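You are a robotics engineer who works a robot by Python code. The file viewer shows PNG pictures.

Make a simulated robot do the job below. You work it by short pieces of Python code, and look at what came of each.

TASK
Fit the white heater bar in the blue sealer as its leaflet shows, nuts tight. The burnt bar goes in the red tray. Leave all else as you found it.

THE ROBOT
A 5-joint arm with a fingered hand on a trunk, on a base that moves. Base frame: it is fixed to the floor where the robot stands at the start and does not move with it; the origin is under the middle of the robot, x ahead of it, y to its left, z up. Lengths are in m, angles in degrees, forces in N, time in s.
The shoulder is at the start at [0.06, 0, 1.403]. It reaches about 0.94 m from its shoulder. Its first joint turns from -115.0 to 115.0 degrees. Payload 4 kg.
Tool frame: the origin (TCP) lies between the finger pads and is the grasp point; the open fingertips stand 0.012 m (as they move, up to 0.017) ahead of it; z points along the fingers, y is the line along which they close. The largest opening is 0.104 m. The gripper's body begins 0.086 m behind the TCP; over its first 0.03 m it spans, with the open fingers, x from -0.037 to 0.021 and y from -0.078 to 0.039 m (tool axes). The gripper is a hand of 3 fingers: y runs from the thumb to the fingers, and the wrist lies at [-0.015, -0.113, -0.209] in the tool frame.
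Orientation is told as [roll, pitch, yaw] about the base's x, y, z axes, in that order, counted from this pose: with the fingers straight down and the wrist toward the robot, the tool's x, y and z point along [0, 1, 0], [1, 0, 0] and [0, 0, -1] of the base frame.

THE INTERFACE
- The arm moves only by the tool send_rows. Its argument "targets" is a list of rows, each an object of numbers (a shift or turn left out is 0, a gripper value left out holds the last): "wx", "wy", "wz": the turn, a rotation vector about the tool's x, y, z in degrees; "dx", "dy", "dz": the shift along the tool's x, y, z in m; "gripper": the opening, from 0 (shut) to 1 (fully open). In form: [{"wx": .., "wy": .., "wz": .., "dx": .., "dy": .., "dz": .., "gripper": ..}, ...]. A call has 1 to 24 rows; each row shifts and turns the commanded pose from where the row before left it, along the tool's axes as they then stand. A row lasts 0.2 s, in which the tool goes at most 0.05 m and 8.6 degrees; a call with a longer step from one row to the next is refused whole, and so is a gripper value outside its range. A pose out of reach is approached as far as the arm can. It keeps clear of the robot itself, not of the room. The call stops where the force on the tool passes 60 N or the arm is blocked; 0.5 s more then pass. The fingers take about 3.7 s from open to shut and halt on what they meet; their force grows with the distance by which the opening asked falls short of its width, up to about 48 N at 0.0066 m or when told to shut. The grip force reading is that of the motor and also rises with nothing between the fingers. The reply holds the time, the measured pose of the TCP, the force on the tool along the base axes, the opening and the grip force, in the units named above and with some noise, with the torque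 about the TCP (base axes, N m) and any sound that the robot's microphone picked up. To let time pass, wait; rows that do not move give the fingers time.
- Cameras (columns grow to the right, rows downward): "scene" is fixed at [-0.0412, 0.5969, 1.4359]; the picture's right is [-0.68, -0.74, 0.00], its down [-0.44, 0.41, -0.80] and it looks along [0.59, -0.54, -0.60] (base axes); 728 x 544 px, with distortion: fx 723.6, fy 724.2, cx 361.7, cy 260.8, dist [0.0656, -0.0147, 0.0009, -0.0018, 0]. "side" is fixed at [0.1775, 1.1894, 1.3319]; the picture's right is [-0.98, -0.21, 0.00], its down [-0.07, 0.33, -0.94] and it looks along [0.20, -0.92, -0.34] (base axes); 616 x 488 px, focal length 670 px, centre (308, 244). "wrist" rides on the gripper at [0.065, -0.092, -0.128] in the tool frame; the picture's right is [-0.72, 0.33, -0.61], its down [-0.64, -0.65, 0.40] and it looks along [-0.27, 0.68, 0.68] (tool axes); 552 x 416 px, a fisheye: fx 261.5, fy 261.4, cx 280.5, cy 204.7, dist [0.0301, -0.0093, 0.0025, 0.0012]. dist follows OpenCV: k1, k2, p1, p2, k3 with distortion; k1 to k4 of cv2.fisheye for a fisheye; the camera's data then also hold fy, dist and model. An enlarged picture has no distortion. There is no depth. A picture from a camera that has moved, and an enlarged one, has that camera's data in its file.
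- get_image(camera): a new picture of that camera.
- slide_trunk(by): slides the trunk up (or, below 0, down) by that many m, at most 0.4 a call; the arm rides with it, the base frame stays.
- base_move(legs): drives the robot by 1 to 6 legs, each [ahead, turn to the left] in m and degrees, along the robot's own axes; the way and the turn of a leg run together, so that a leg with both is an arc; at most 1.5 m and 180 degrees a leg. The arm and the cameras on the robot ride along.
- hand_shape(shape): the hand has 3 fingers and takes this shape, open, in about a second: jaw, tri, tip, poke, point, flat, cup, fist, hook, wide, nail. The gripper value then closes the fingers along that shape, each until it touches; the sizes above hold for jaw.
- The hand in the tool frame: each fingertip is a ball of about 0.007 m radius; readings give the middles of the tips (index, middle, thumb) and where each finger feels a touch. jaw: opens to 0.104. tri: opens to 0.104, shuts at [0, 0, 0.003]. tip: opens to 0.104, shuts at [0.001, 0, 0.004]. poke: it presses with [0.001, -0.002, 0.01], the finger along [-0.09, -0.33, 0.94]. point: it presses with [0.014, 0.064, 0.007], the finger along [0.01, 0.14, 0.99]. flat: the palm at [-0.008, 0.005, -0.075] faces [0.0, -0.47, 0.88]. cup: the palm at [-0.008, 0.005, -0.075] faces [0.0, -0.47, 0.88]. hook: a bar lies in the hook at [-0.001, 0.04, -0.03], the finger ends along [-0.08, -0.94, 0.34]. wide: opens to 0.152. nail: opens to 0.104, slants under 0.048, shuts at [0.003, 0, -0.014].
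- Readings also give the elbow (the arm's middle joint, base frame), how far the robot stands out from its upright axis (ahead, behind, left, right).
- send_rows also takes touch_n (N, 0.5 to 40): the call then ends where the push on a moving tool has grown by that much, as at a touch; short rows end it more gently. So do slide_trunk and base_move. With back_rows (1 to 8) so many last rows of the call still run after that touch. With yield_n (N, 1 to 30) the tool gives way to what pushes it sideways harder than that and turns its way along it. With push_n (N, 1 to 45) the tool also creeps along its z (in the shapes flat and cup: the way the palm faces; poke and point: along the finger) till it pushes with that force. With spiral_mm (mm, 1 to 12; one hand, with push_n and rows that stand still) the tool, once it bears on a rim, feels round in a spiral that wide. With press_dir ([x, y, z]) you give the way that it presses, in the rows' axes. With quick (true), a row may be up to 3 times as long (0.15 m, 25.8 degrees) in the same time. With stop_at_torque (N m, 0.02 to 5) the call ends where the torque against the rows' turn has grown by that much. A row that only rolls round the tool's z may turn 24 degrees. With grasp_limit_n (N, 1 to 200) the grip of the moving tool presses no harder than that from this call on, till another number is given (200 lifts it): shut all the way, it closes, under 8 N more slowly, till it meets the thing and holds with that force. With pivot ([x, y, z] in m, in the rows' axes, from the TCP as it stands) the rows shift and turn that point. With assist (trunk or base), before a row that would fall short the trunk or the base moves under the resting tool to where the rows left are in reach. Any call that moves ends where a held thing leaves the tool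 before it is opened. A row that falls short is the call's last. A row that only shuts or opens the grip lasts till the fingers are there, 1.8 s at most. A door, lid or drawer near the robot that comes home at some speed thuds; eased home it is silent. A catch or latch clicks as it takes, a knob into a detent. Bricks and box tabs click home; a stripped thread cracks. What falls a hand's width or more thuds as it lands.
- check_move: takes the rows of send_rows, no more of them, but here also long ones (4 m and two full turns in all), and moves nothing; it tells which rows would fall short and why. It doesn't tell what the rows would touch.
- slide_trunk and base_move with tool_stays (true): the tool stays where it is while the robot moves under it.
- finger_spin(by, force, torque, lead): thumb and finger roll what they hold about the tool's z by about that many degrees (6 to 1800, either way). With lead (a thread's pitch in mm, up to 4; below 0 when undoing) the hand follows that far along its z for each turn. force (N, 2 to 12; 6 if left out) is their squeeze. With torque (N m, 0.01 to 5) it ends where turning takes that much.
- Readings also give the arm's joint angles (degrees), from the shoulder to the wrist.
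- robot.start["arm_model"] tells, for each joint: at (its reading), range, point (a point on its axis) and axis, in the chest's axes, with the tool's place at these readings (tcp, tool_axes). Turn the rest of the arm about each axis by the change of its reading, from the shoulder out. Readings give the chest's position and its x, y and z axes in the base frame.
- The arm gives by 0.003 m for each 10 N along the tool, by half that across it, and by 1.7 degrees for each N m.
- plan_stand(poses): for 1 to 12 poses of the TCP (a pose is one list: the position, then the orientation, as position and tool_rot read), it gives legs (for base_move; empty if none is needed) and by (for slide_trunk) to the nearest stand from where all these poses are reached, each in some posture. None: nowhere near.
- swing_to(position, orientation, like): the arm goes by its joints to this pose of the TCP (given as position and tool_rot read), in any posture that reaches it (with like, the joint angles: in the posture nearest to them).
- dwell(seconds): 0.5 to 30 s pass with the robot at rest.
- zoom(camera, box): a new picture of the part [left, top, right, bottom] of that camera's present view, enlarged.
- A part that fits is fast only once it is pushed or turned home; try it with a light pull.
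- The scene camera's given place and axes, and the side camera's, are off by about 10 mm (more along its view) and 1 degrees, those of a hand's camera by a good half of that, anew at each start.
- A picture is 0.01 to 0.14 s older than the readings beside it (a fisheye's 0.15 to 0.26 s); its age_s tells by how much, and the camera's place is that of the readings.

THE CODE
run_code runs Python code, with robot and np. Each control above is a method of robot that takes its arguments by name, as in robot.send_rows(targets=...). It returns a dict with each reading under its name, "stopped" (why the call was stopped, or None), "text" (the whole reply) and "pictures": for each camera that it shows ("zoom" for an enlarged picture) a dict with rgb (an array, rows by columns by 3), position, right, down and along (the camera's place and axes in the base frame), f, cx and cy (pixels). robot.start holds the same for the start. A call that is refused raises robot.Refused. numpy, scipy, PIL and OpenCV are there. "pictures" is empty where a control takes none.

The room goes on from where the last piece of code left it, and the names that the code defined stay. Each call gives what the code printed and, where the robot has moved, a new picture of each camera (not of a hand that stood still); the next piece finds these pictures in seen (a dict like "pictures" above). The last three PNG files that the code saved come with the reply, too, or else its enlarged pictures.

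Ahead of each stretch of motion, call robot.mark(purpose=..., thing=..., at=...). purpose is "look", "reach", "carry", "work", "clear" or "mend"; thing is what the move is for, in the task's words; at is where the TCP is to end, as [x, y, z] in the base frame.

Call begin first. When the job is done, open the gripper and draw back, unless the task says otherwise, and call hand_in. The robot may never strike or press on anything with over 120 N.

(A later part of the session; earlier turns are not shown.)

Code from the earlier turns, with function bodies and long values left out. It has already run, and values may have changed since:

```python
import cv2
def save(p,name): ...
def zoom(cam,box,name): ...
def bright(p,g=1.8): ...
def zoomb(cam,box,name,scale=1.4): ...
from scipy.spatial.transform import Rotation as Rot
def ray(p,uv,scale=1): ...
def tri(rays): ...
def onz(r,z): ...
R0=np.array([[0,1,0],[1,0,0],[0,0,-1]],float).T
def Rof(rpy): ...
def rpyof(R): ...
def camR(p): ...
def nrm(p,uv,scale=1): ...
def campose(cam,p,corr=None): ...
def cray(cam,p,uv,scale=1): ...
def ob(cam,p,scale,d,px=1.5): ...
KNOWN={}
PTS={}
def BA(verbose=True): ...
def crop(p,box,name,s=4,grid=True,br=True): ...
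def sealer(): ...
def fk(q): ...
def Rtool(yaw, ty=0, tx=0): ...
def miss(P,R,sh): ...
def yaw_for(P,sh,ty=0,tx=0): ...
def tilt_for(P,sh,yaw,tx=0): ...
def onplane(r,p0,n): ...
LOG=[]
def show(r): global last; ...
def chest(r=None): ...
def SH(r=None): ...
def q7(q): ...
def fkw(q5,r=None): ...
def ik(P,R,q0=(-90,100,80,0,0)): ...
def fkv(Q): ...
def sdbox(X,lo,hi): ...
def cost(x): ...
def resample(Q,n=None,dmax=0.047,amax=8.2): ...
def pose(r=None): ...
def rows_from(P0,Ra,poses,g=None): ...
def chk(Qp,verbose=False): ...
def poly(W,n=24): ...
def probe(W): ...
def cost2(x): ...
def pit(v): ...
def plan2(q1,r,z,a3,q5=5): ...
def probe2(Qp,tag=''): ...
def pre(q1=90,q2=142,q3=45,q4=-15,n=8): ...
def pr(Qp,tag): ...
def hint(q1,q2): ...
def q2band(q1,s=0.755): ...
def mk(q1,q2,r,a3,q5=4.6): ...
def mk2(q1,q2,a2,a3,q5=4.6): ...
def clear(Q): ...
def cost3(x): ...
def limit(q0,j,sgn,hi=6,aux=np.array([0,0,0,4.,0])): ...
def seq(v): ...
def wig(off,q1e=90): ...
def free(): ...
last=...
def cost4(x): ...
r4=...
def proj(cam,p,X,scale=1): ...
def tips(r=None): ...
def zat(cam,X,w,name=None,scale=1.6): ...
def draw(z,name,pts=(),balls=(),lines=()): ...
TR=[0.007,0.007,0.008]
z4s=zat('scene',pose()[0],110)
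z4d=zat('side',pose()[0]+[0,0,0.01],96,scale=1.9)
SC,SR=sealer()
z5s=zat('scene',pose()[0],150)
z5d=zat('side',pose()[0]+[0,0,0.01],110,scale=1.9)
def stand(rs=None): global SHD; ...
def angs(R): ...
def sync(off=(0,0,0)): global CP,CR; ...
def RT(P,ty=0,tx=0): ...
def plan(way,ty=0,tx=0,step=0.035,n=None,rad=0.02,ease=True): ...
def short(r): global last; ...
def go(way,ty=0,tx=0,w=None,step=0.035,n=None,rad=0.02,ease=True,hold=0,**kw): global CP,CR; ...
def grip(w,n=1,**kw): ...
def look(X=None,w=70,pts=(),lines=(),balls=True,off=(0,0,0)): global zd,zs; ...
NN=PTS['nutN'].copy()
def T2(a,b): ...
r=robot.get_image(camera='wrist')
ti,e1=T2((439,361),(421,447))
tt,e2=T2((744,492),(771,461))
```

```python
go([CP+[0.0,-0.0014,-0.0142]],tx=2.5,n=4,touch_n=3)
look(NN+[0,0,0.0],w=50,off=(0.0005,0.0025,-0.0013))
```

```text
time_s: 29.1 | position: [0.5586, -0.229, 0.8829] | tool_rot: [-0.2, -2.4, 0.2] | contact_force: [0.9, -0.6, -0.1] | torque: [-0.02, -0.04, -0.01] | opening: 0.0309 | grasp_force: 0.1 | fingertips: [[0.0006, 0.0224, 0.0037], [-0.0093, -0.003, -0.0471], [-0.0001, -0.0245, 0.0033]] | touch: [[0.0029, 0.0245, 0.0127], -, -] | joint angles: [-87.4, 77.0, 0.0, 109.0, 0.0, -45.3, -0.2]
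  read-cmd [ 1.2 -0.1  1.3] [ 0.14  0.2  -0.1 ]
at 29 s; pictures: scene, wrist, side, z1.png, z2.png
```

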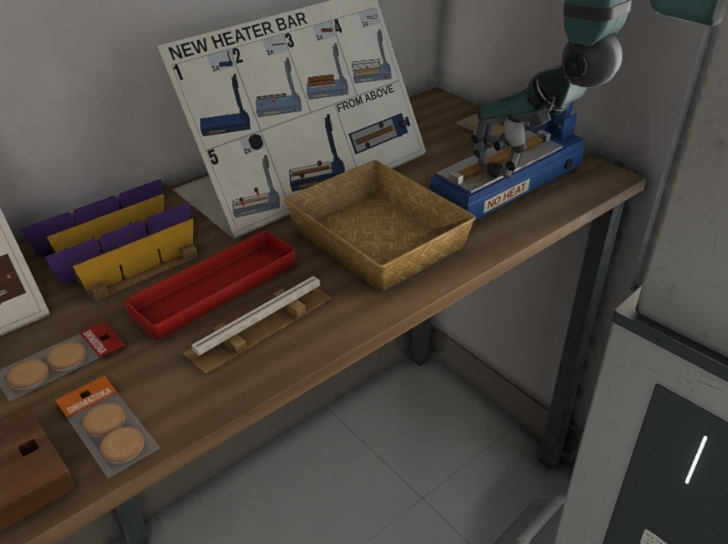

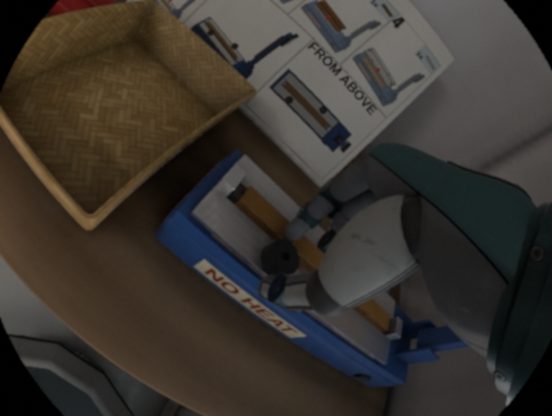

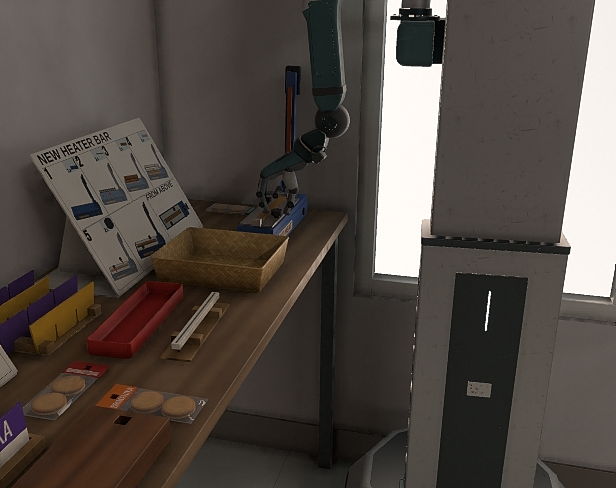

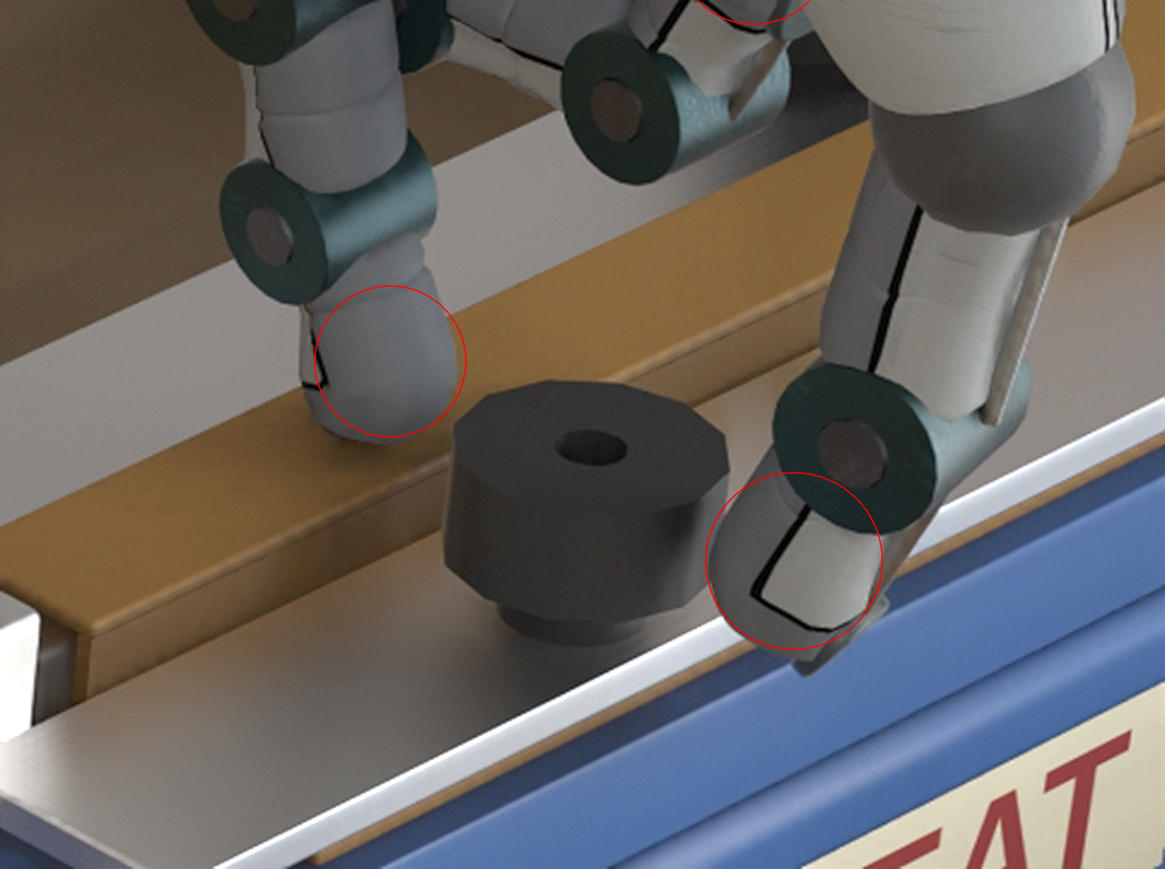

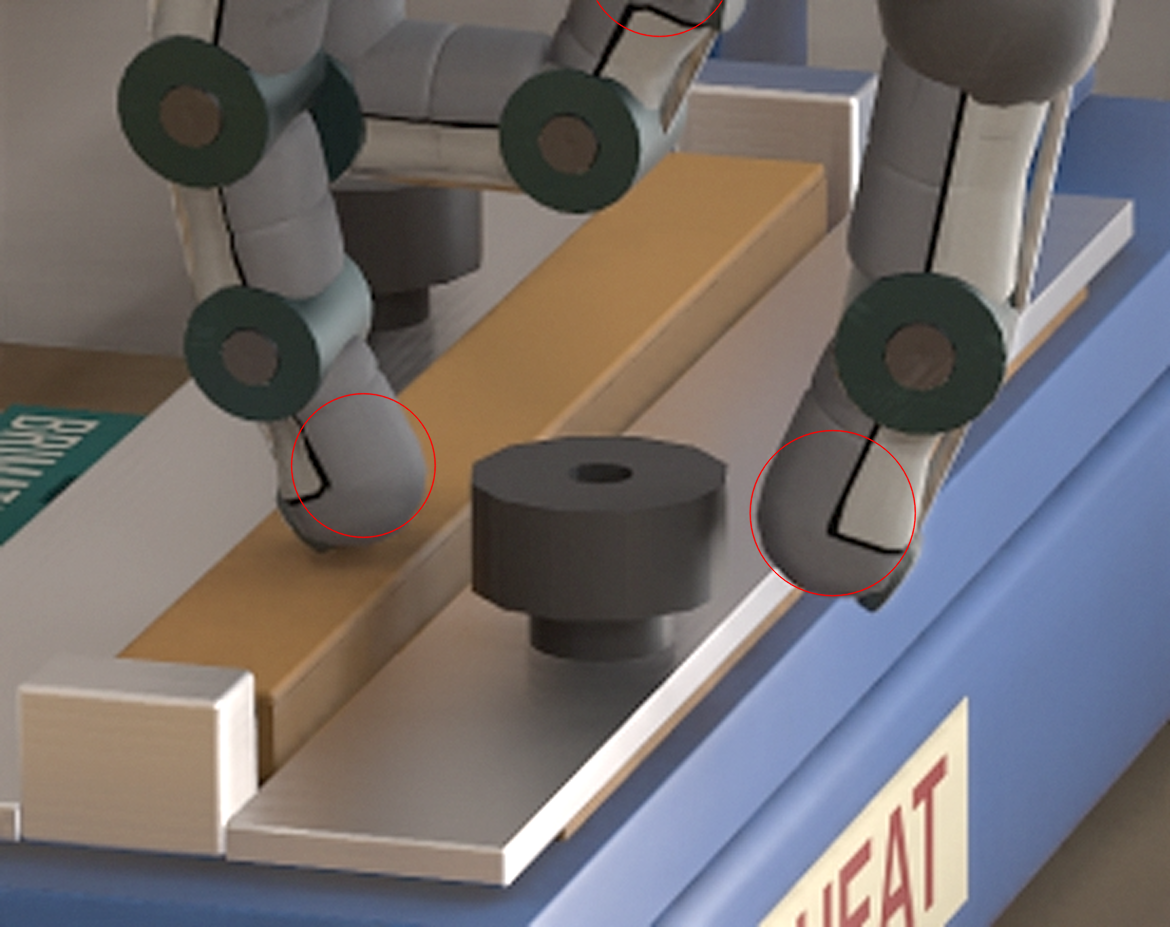

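```python
print(T2((381,368),(354,476))[0]-NN,T2((794,563),(840,514))[0]-NN)
GN=CP.copy()
robot.mark(purpose='work',thing='near nut (undo)',at=(CP+[0,0,0.008]).tolist())
r=short(robot.finger_spin(by=-360,force=10,lead=-1.0))
look(NN+[0,0,0.0],w=50,pts=[NN],balls=False)
```

```text
[ 0.0248 -0.0001 -0.0022] [-0.024   0.0002 -0.0022]
time_s: 31.3 | position: [0.5582, -0.2285, 0.8832] | tool_rot: [-0.2, -2.4, 0.3] | contact_force: [-1.0, -0.9, -0.4] | mean force: [-0.13, 0.39, 0.33] | torque: [-0.02, -0.02, 0.03] | opening: 0.0211 | grasp_force: 10.0 | fingertips: [[0.0001, 0.0157, 0.0042], [-0.0093, -0.0022, -0.058], [-0.0011, -0.0188, 0.0029]] | touch: [[-0.0011, 0.0118, 0.0045], -, [0.0008, -0.0136, 0.0036]] | joint angles: [-87.5, 76.9, 0.0, 109.1, 0.0, -45.4, -0.2] | fingers rolled: 0.0 | strokes: 0 | stopped: the wrist has no room to roll
at 31 s; pictures: scene, wrist, side, z1.png, z2.png
```

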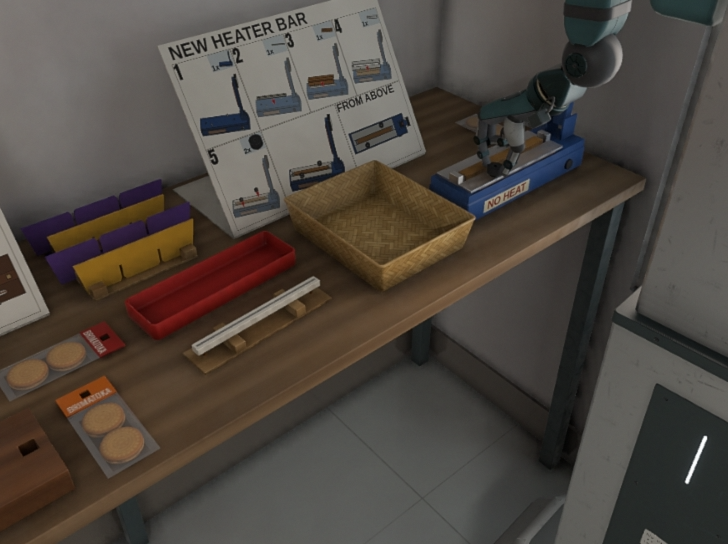

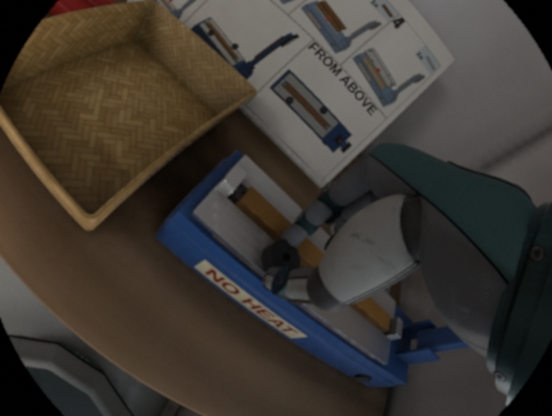

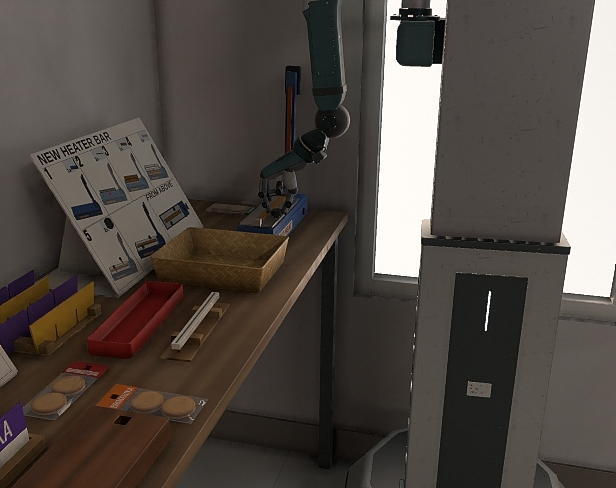

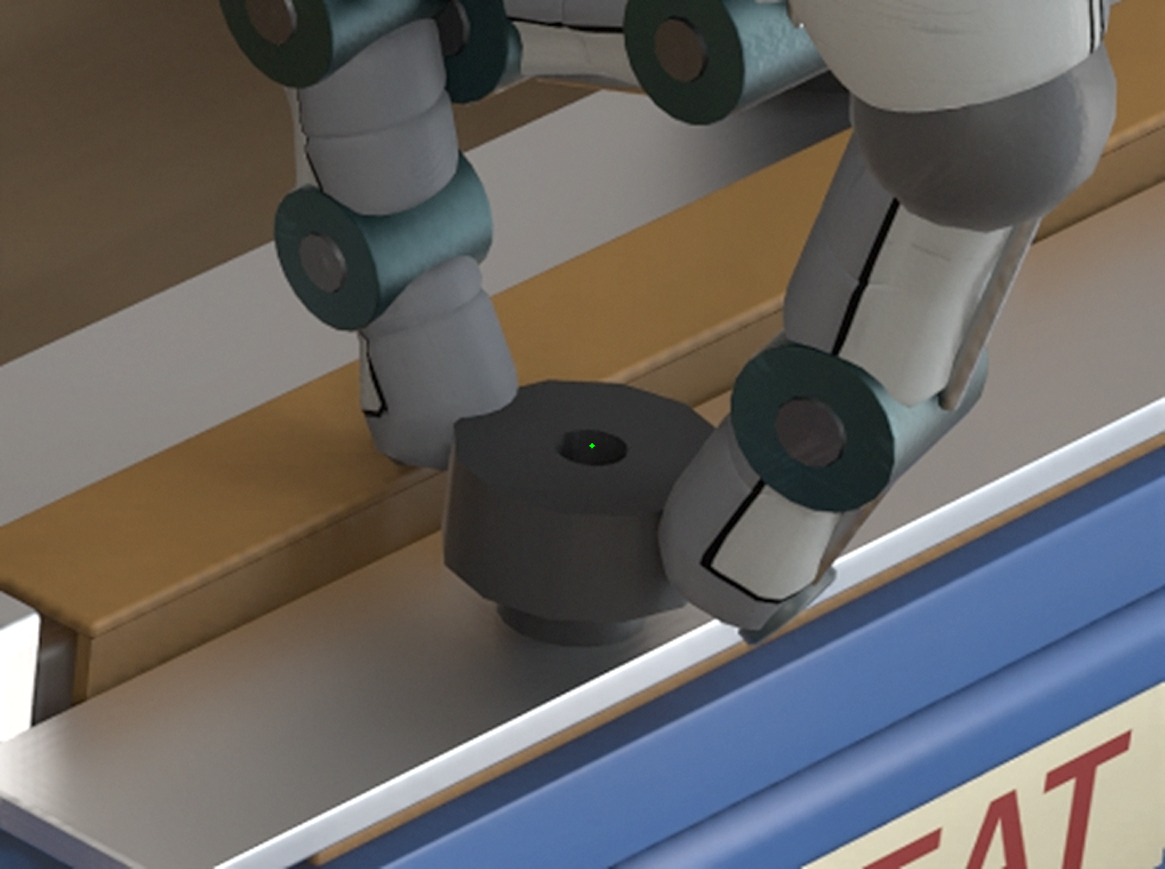

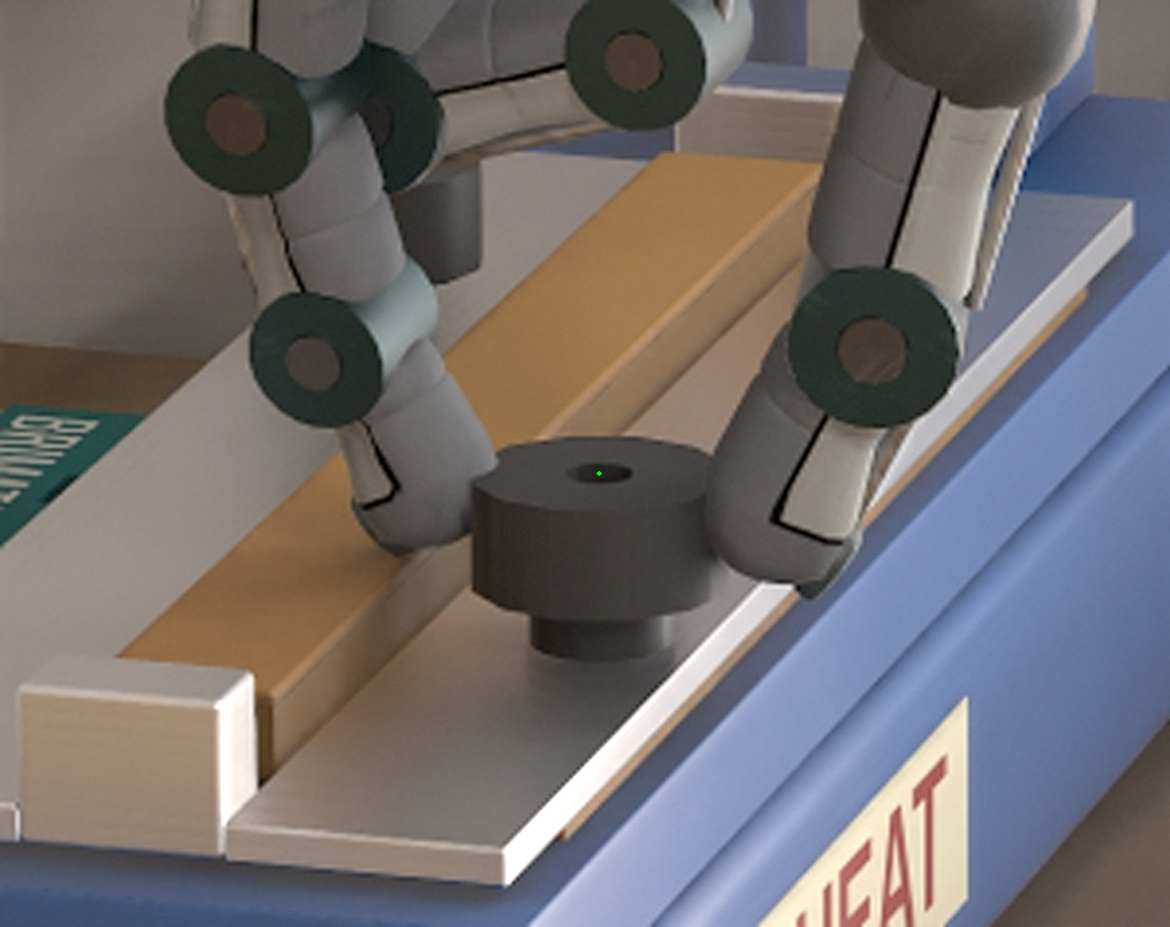

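```python
try:
    r=short(robot.finger_spin(by=-100,force=10))
except robot.Refused as e: print('refused',e)
look(NN+[0,0,0.0],w=50,pts=[NN],balls=False)
```

```text
time_s: 40.2 | position: [0.5581, -0.2274, 0.8828] | tool_rot: [-0.1, -2.4, 0.2] | contact_force: [-0.6, -0.1, 0.9] | torque: [0.04, -0.03, 0.02] | opening: 0.0302 | grasp_force: 0.0 | fingertips: [[0.0006, 0.0209, 0.0038], [-0.008, -0.0038, -0.0506], [-0.002, -0.0225, 0.0035]] | joint angles: [-87.4, 76.9, 0.0, 109.1, 0.0, -45.4, -0.2] | fingers rolled: -99.0 | strokes: 4
at 40 s; pictures: scene, wrist, side, z1.png, z2.png
```

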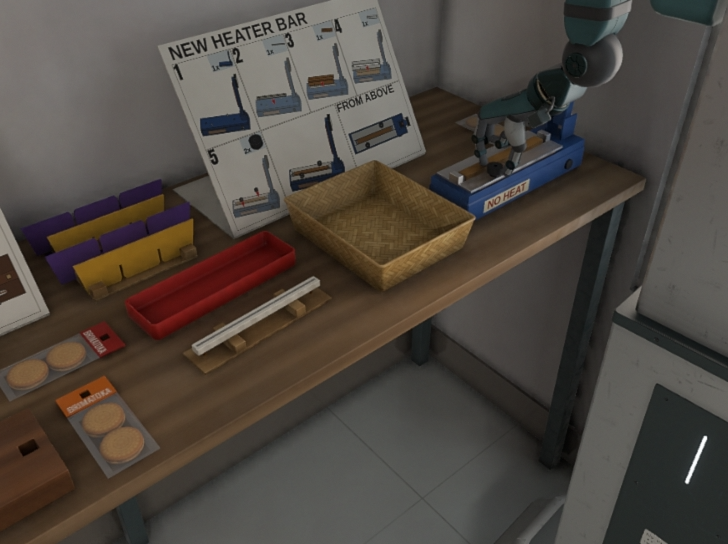

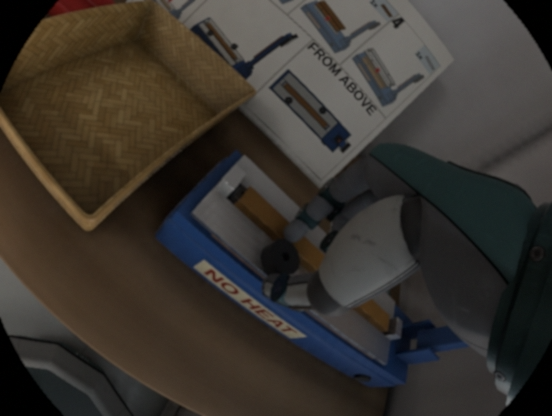

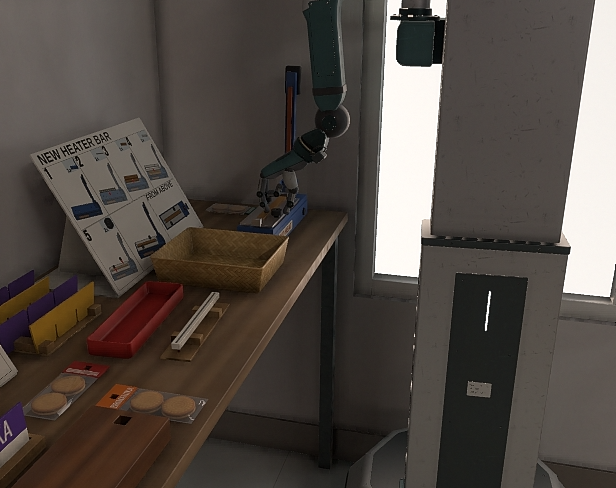

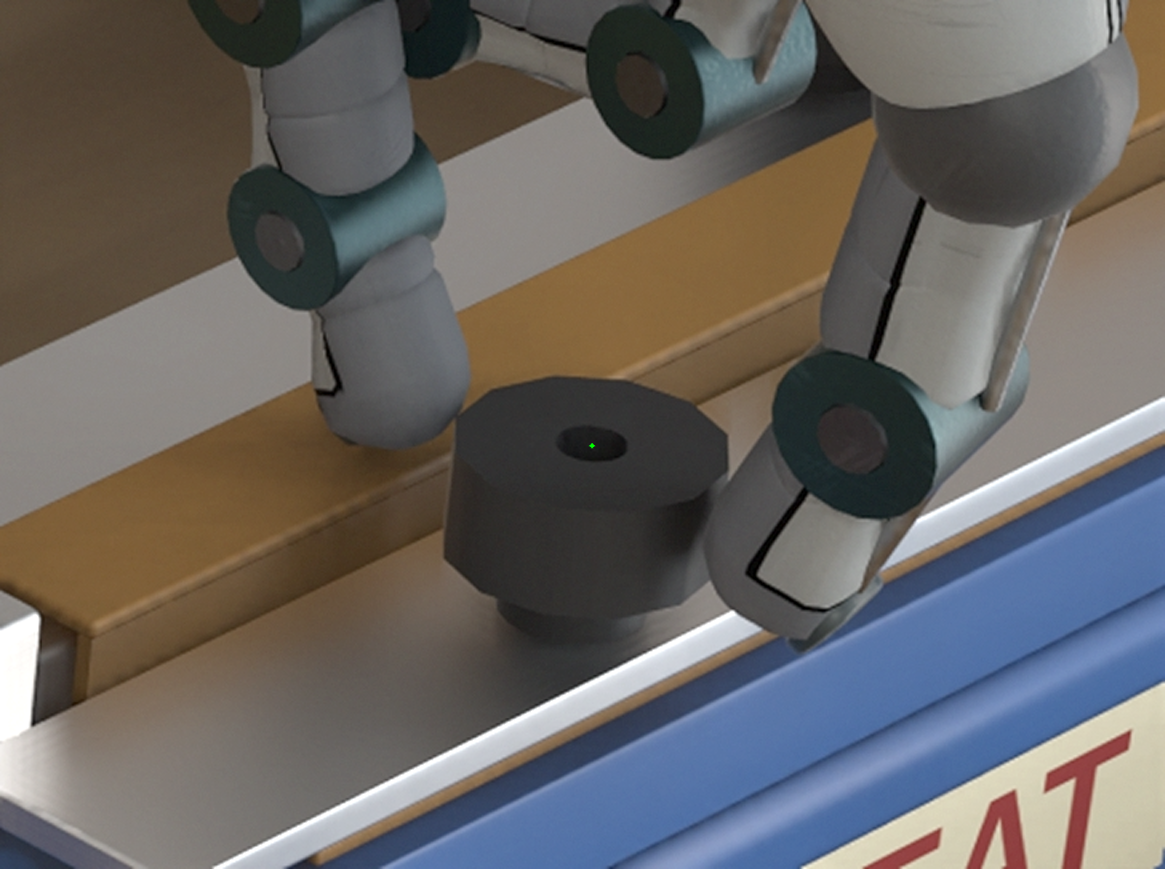

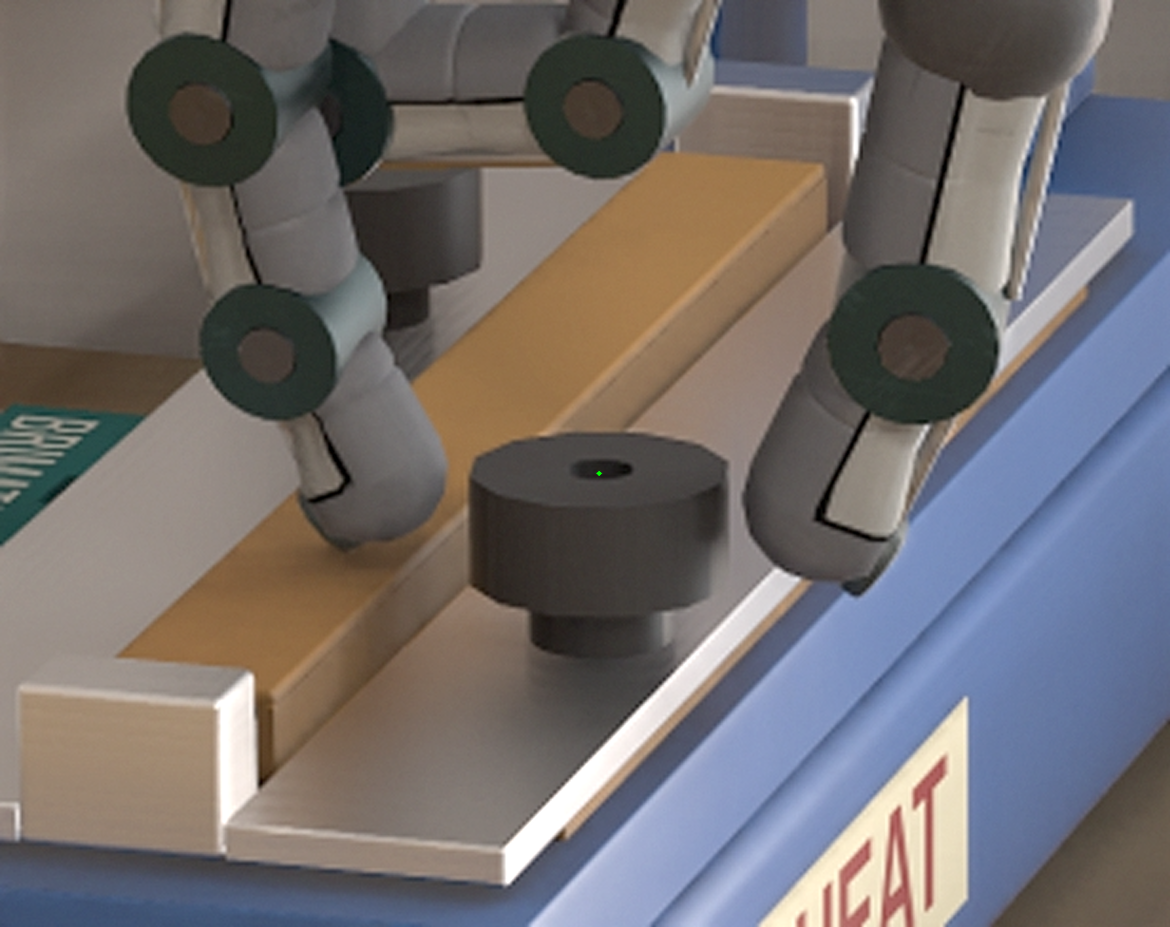

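```python
def gray(z):
    g=cv2.cvtColor(z['rgb'],cv2.COLOR_RGB2GRAY).astype(np.float32); return cv2.GaussianBlur(g,(0,0),1.2)
def match(z0,z1,X,hw=(45,22),sr=(40,110)):
    u,v=proj(z0['cam'],z0,X)[0]; iu,iv=int(round(u)),int(round(v))
    T=gray(z0)[iv-hw[1]:iv+hw[1]+1,iu-hw[0]:iu+hw[0]+1]; g=gray(z1)
    l,t=max(iu-hw[0]-sr[0],0),max(iv-hw[1]-sr[1],0)
    M=cv2.matchTemplate(g[t:iv+hw[1]+sr[1],l:iu+hw[0]+sr[0]],T,cv2.TM_CCOEFF_NORMED)
    y,x=np.unravel_index(M[1:-1,1:-1].argmax(),M[1:-1,1:-1].shape); x+=1;y+=1
    sub=lambda a,b,c:0.5*(a-c)/(a-2*b+c)
    return np.array([l+x+sub(*M[y,x-1:x+2])+hw[0]+u-iu,t+y+sub(*M[y-1:y+2,x])+hw[1]+v-iv]),M[y,x]
def track(ref):
    z0s,z0d,X=ref
    a,ca=match(z0s,zs,X,(40,22)); b,cb=match(z0d,zd,X,(35,13))
    P,e=tri([cray('scene',zs,a),cray('side',zd,b)]); return P,round(e*1000,2),round(float(min(ca,cb)),2)
refN=(zs,zd,NN+[0,0,0.0004])
r=short(robot.finger_spin(by=-300,force=6))
look(NN+[0,0,0.0],w=50,pts=[NN],balls=False); P,e,c=track(refN); print((P-NN)*1000,e,c)
```

```text
time_s: 62.7 | position: [0.5582, -0.2273, 0.8829] | tool_rot: [-0.1, -2.4, 0.2] | contact_force: [0.5, -0.4, 0.7] | mean force: [-0.48, -0.06, 0.06] | torque: [-0.02, 0.02, 0.01] | opening: 0.0275 | grasp_force: 0.0 | fingertips: [[0.0006, 0.0209, 0.0038], [-0.008, -0.0038, -0.0506], [-0.0009, -0.0249, 0.0028]] | joint angles: [-87.4, 76.9, 0.0, 109.1, 0.0, -45.5, -0.2] | fingers rolled: -299.0 | strokes: 10
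[ 0.1598 -0.2613  1.5032] 0.01 0.99
at 63 s; pictures: scene, wrist, side, z1.png, z2.png
```

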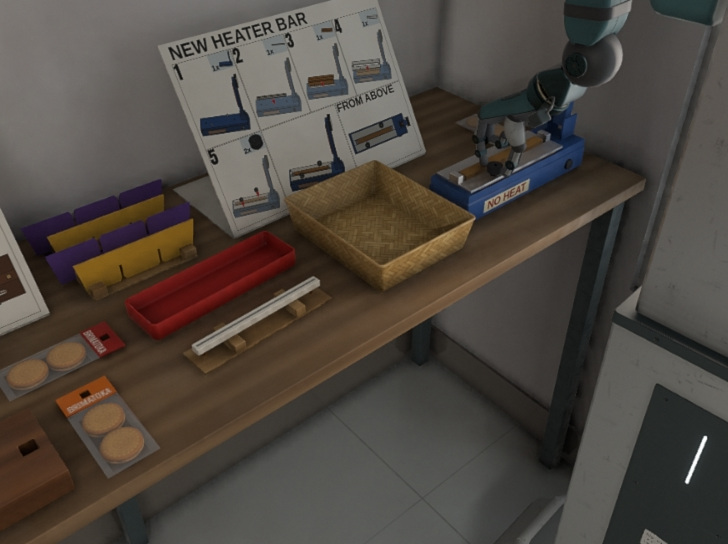

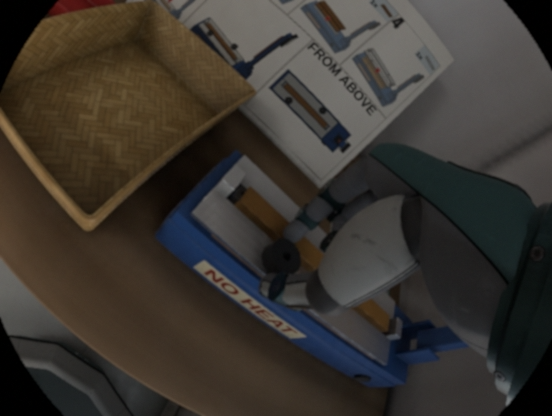

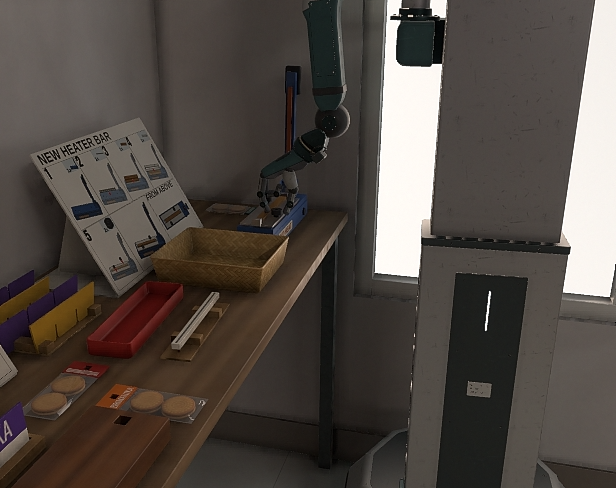

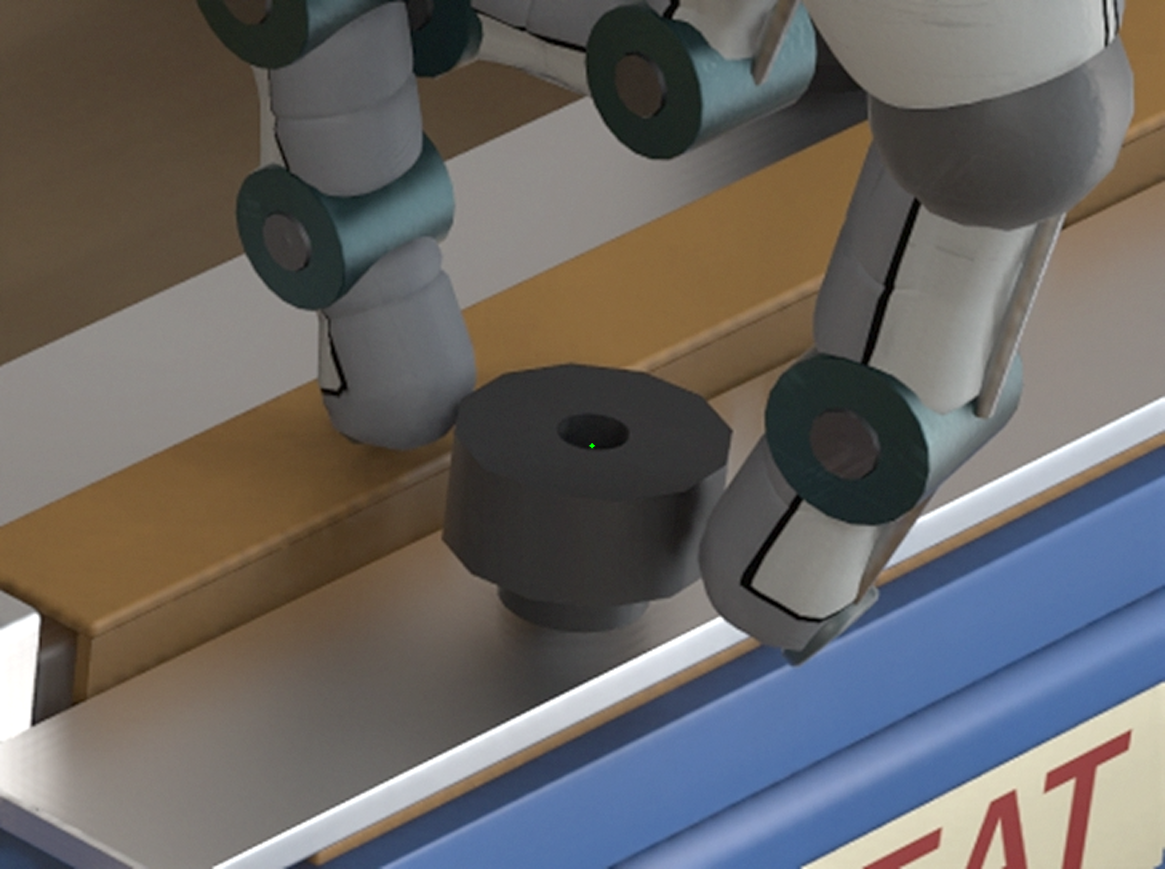

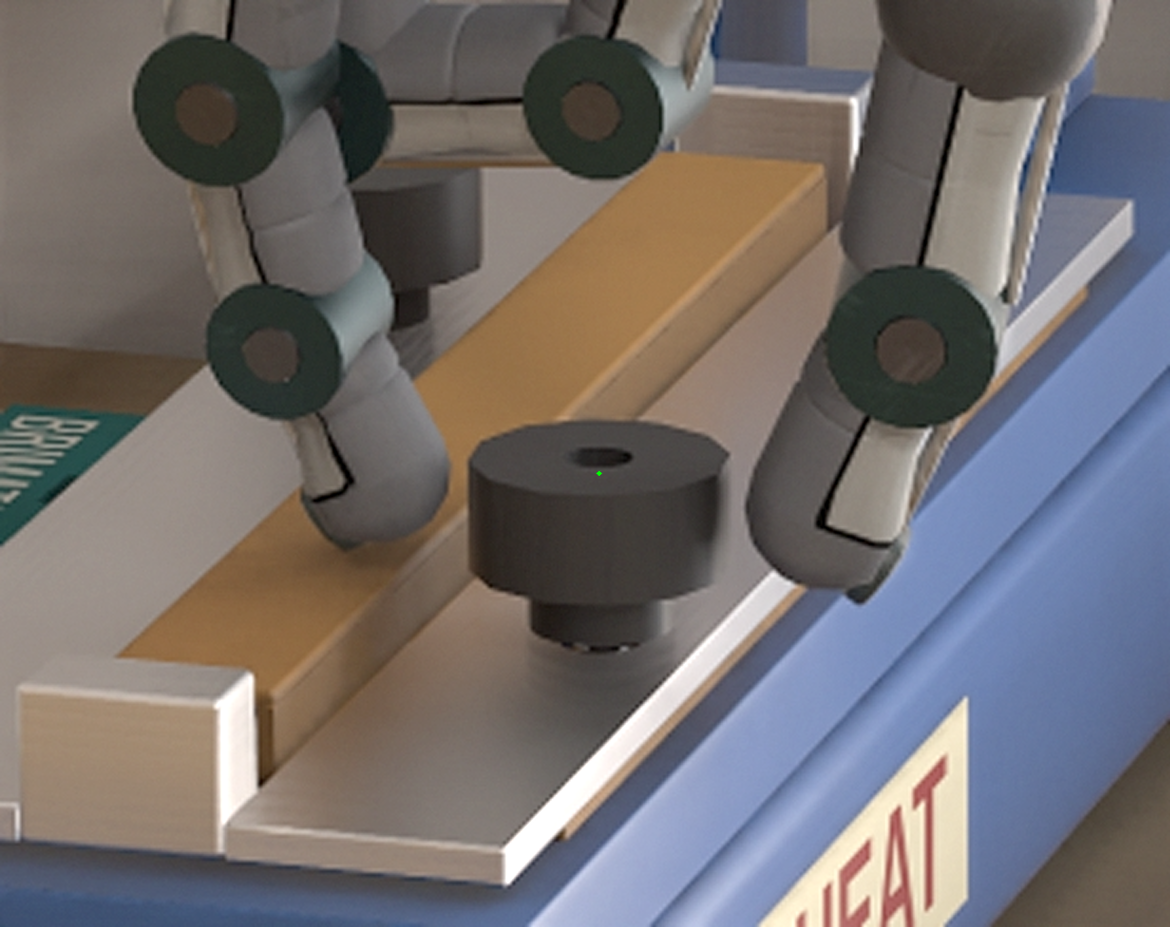

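```python
h=1.5; up=0
for k in range(3):
    r=robot.finger_spin(by=-360,force=5); last=r
    look(NN,w=50,pts=[NN],balls=False); P,e,c=track(refN); d=(P-NN)*1000
    print(r['time_s'],r['fingers rolled'],r['strokes'],r['stopped'],r.get('sound'),d,e,c)
    dh=d[2]-h; h=d[2]
    if dh<1.0 or np.hypot(d[0],d[1])>0.9 or c<0.9 or r['stopped']: break
```

```text
87.2 -359.0 11 None None [ 0.3455 -0.6501  2.8349] 0.0 0.99
109.6 -358.0 10 None None [ 0.3555 -0.7133  2.815 ] 0.0 0.99
at 110 s; pictures: scene, wrist, side, z1.png, z2.png
```

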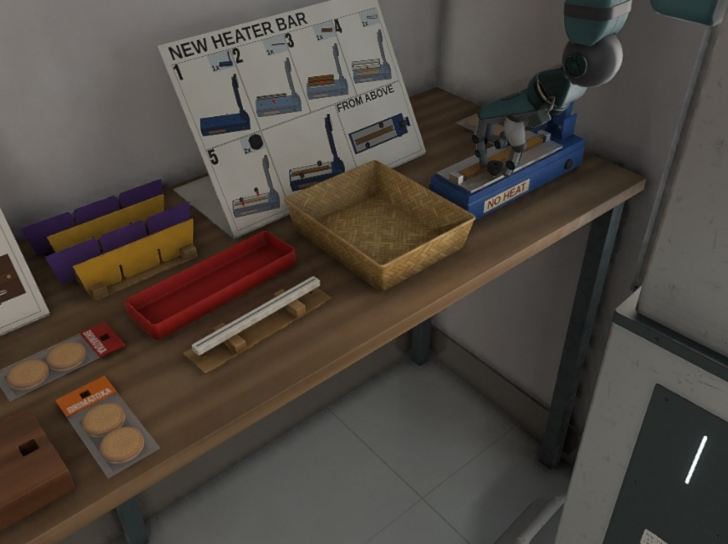

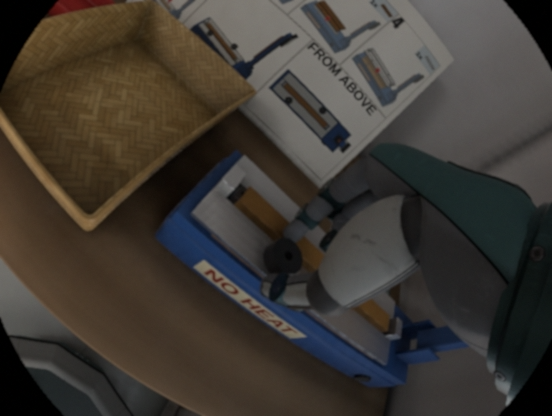

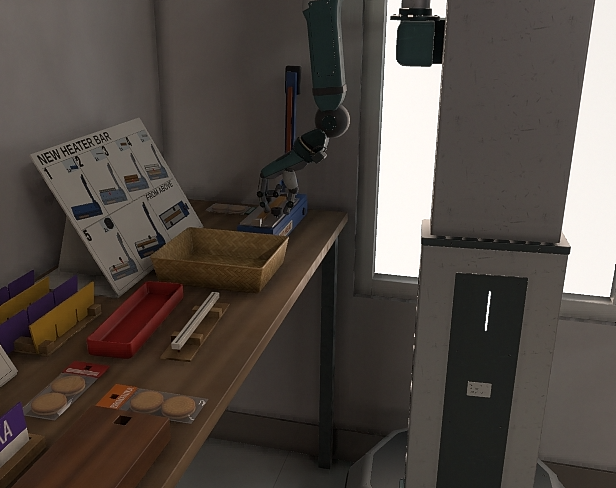

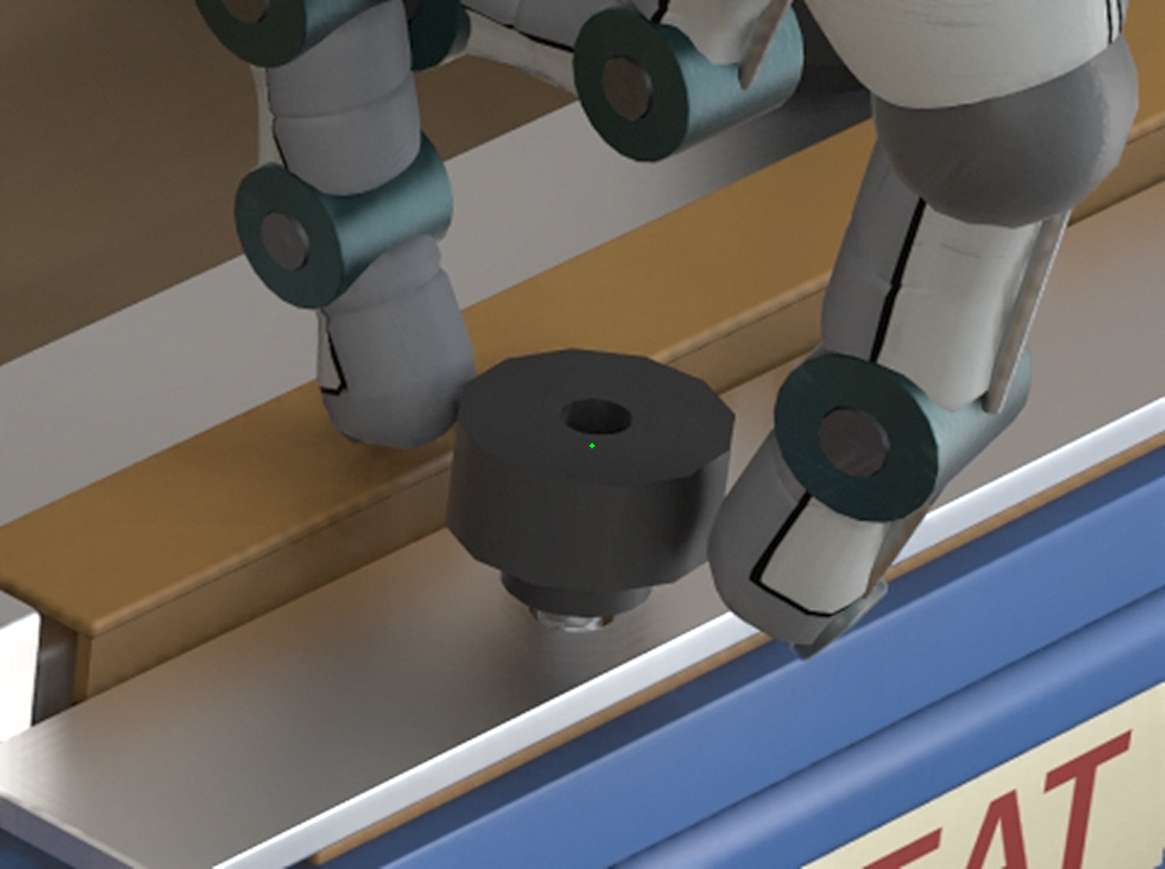

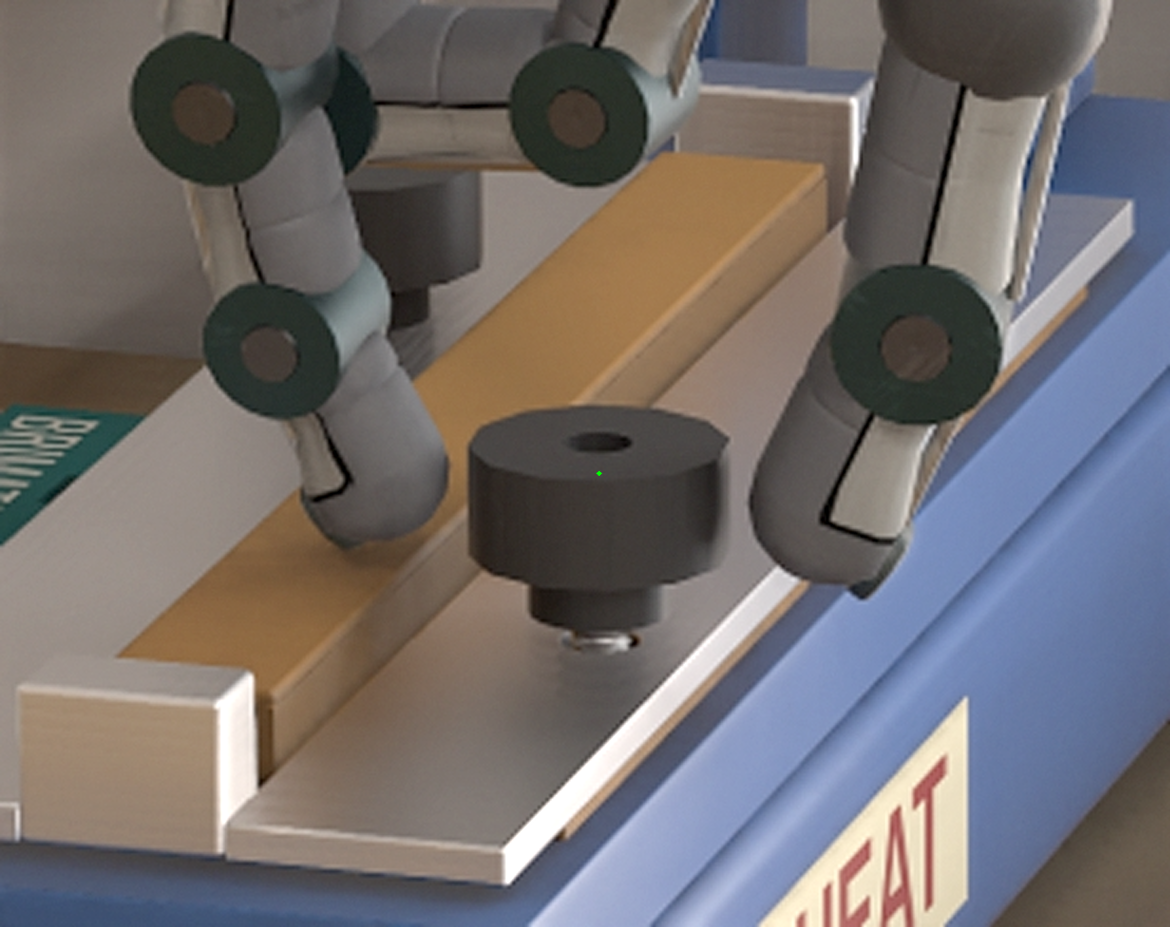

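```python
PKN=np.array([0.487,-0.229,0.8158])
robot.mark(purpose='carry',thing='near nut',at=PKN.tolist())
grip(0.0,grasp_limit_n=8)
r=go([CP+[0,0,0.014]],tx=2.5,n=3,touch_n=5)
if not r['stopped'] and r['opening']>0.018 and 'touch' in r['text']:
    go([CP+[0,0,0.008],[PKN[0],PKN[1],CP[2]+0.008],PKN+[0,0,0.005]],tx=2.5,step=0.025)
look(CP-[0,0,0.008],w=50,balls=False)
zst=zat('scene',NN-[0,0,0.012],50,'z3.png')
```

```text
time_s: 110.9 | position: [0.5582, -0.2273, 0.8828] | tool_rot: [-0.1, -2.4, 0.3] | contact_force: [0.2, 0.6, -0.3] | mean force: [0.1, 0.1, 0.36] | torque: [0.0, 0.01, -0.01] | opening: 0.0199 | grasp_force: 7.7 | fingertips: [[-0.0001, 0.0165, 0.0039], [-0.0088, -0.0022, -0.0516], [-0.0002, -0.0188, 0.0031]] | touch: [[-0.0001, 0.0101, 0.0034], -, [0.0002, -0.0121, 0.0029]] | joint angles: [-87.4, 76.9, 0.0, 109.1, 0.0, -45.5, -0.2]
time_s: 112.0 | position: [0.5582, -0.2274, 0.8966] | tool_rot: [-0.1, -2.4, 0.3] | contact_force: [-0.8, 0.9, 0.3] | torque: [0.0, 0.03, 0.0] | opening: 0.0194 | grasp_force: 8.2 | fingertips: [[-0.0001, 0.0165, 0.0039], [-0.0088, -0.0024, -0.0582], [-0.0002, -0.0188, 0.0031]] | touch: [[0.0, 0.0115, 0.0036], -, [-0.001, -0.0127, 0.0015]] | joint angles: [-87.5, 74.5, 0.0, 111.3, 0.0, -45.2, -0.1]
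  read-cmd [0.8 1.5 1. ] [ 0.24  0.1  -0.1 ]
time_s: 114.2 | position: [0.4873, -0.2278, 0.8212] | tool_rot: [0.0, -2.3, 0.3] | contact_force: [-0.4, -0.3, 0.5] | torque: [0.01, -0.02, 0.0] | opening: 0.0194 | grasp_force: 7.7 | fingertips: [[-0.0001, 0.0165, 0.0039], [-0.0088, -0.0024, -0.0582], [-0.0002, -0.0188, 0.0031]] | touch: [[0.0002, 0.0126, 0.004], -, [-0.0002, -0.0132, 0.0029]] | joint angles: [-87.5, 88.4, 0.0, 109.2, 0.0, -57.0, -0.1]
  read-cmd [0.3 1.2 0.4] [ 0.25  0.   -0.2 ]
at 114 s; pictures: scene, wrist, side, z1.png, z2.png, z3.png
```

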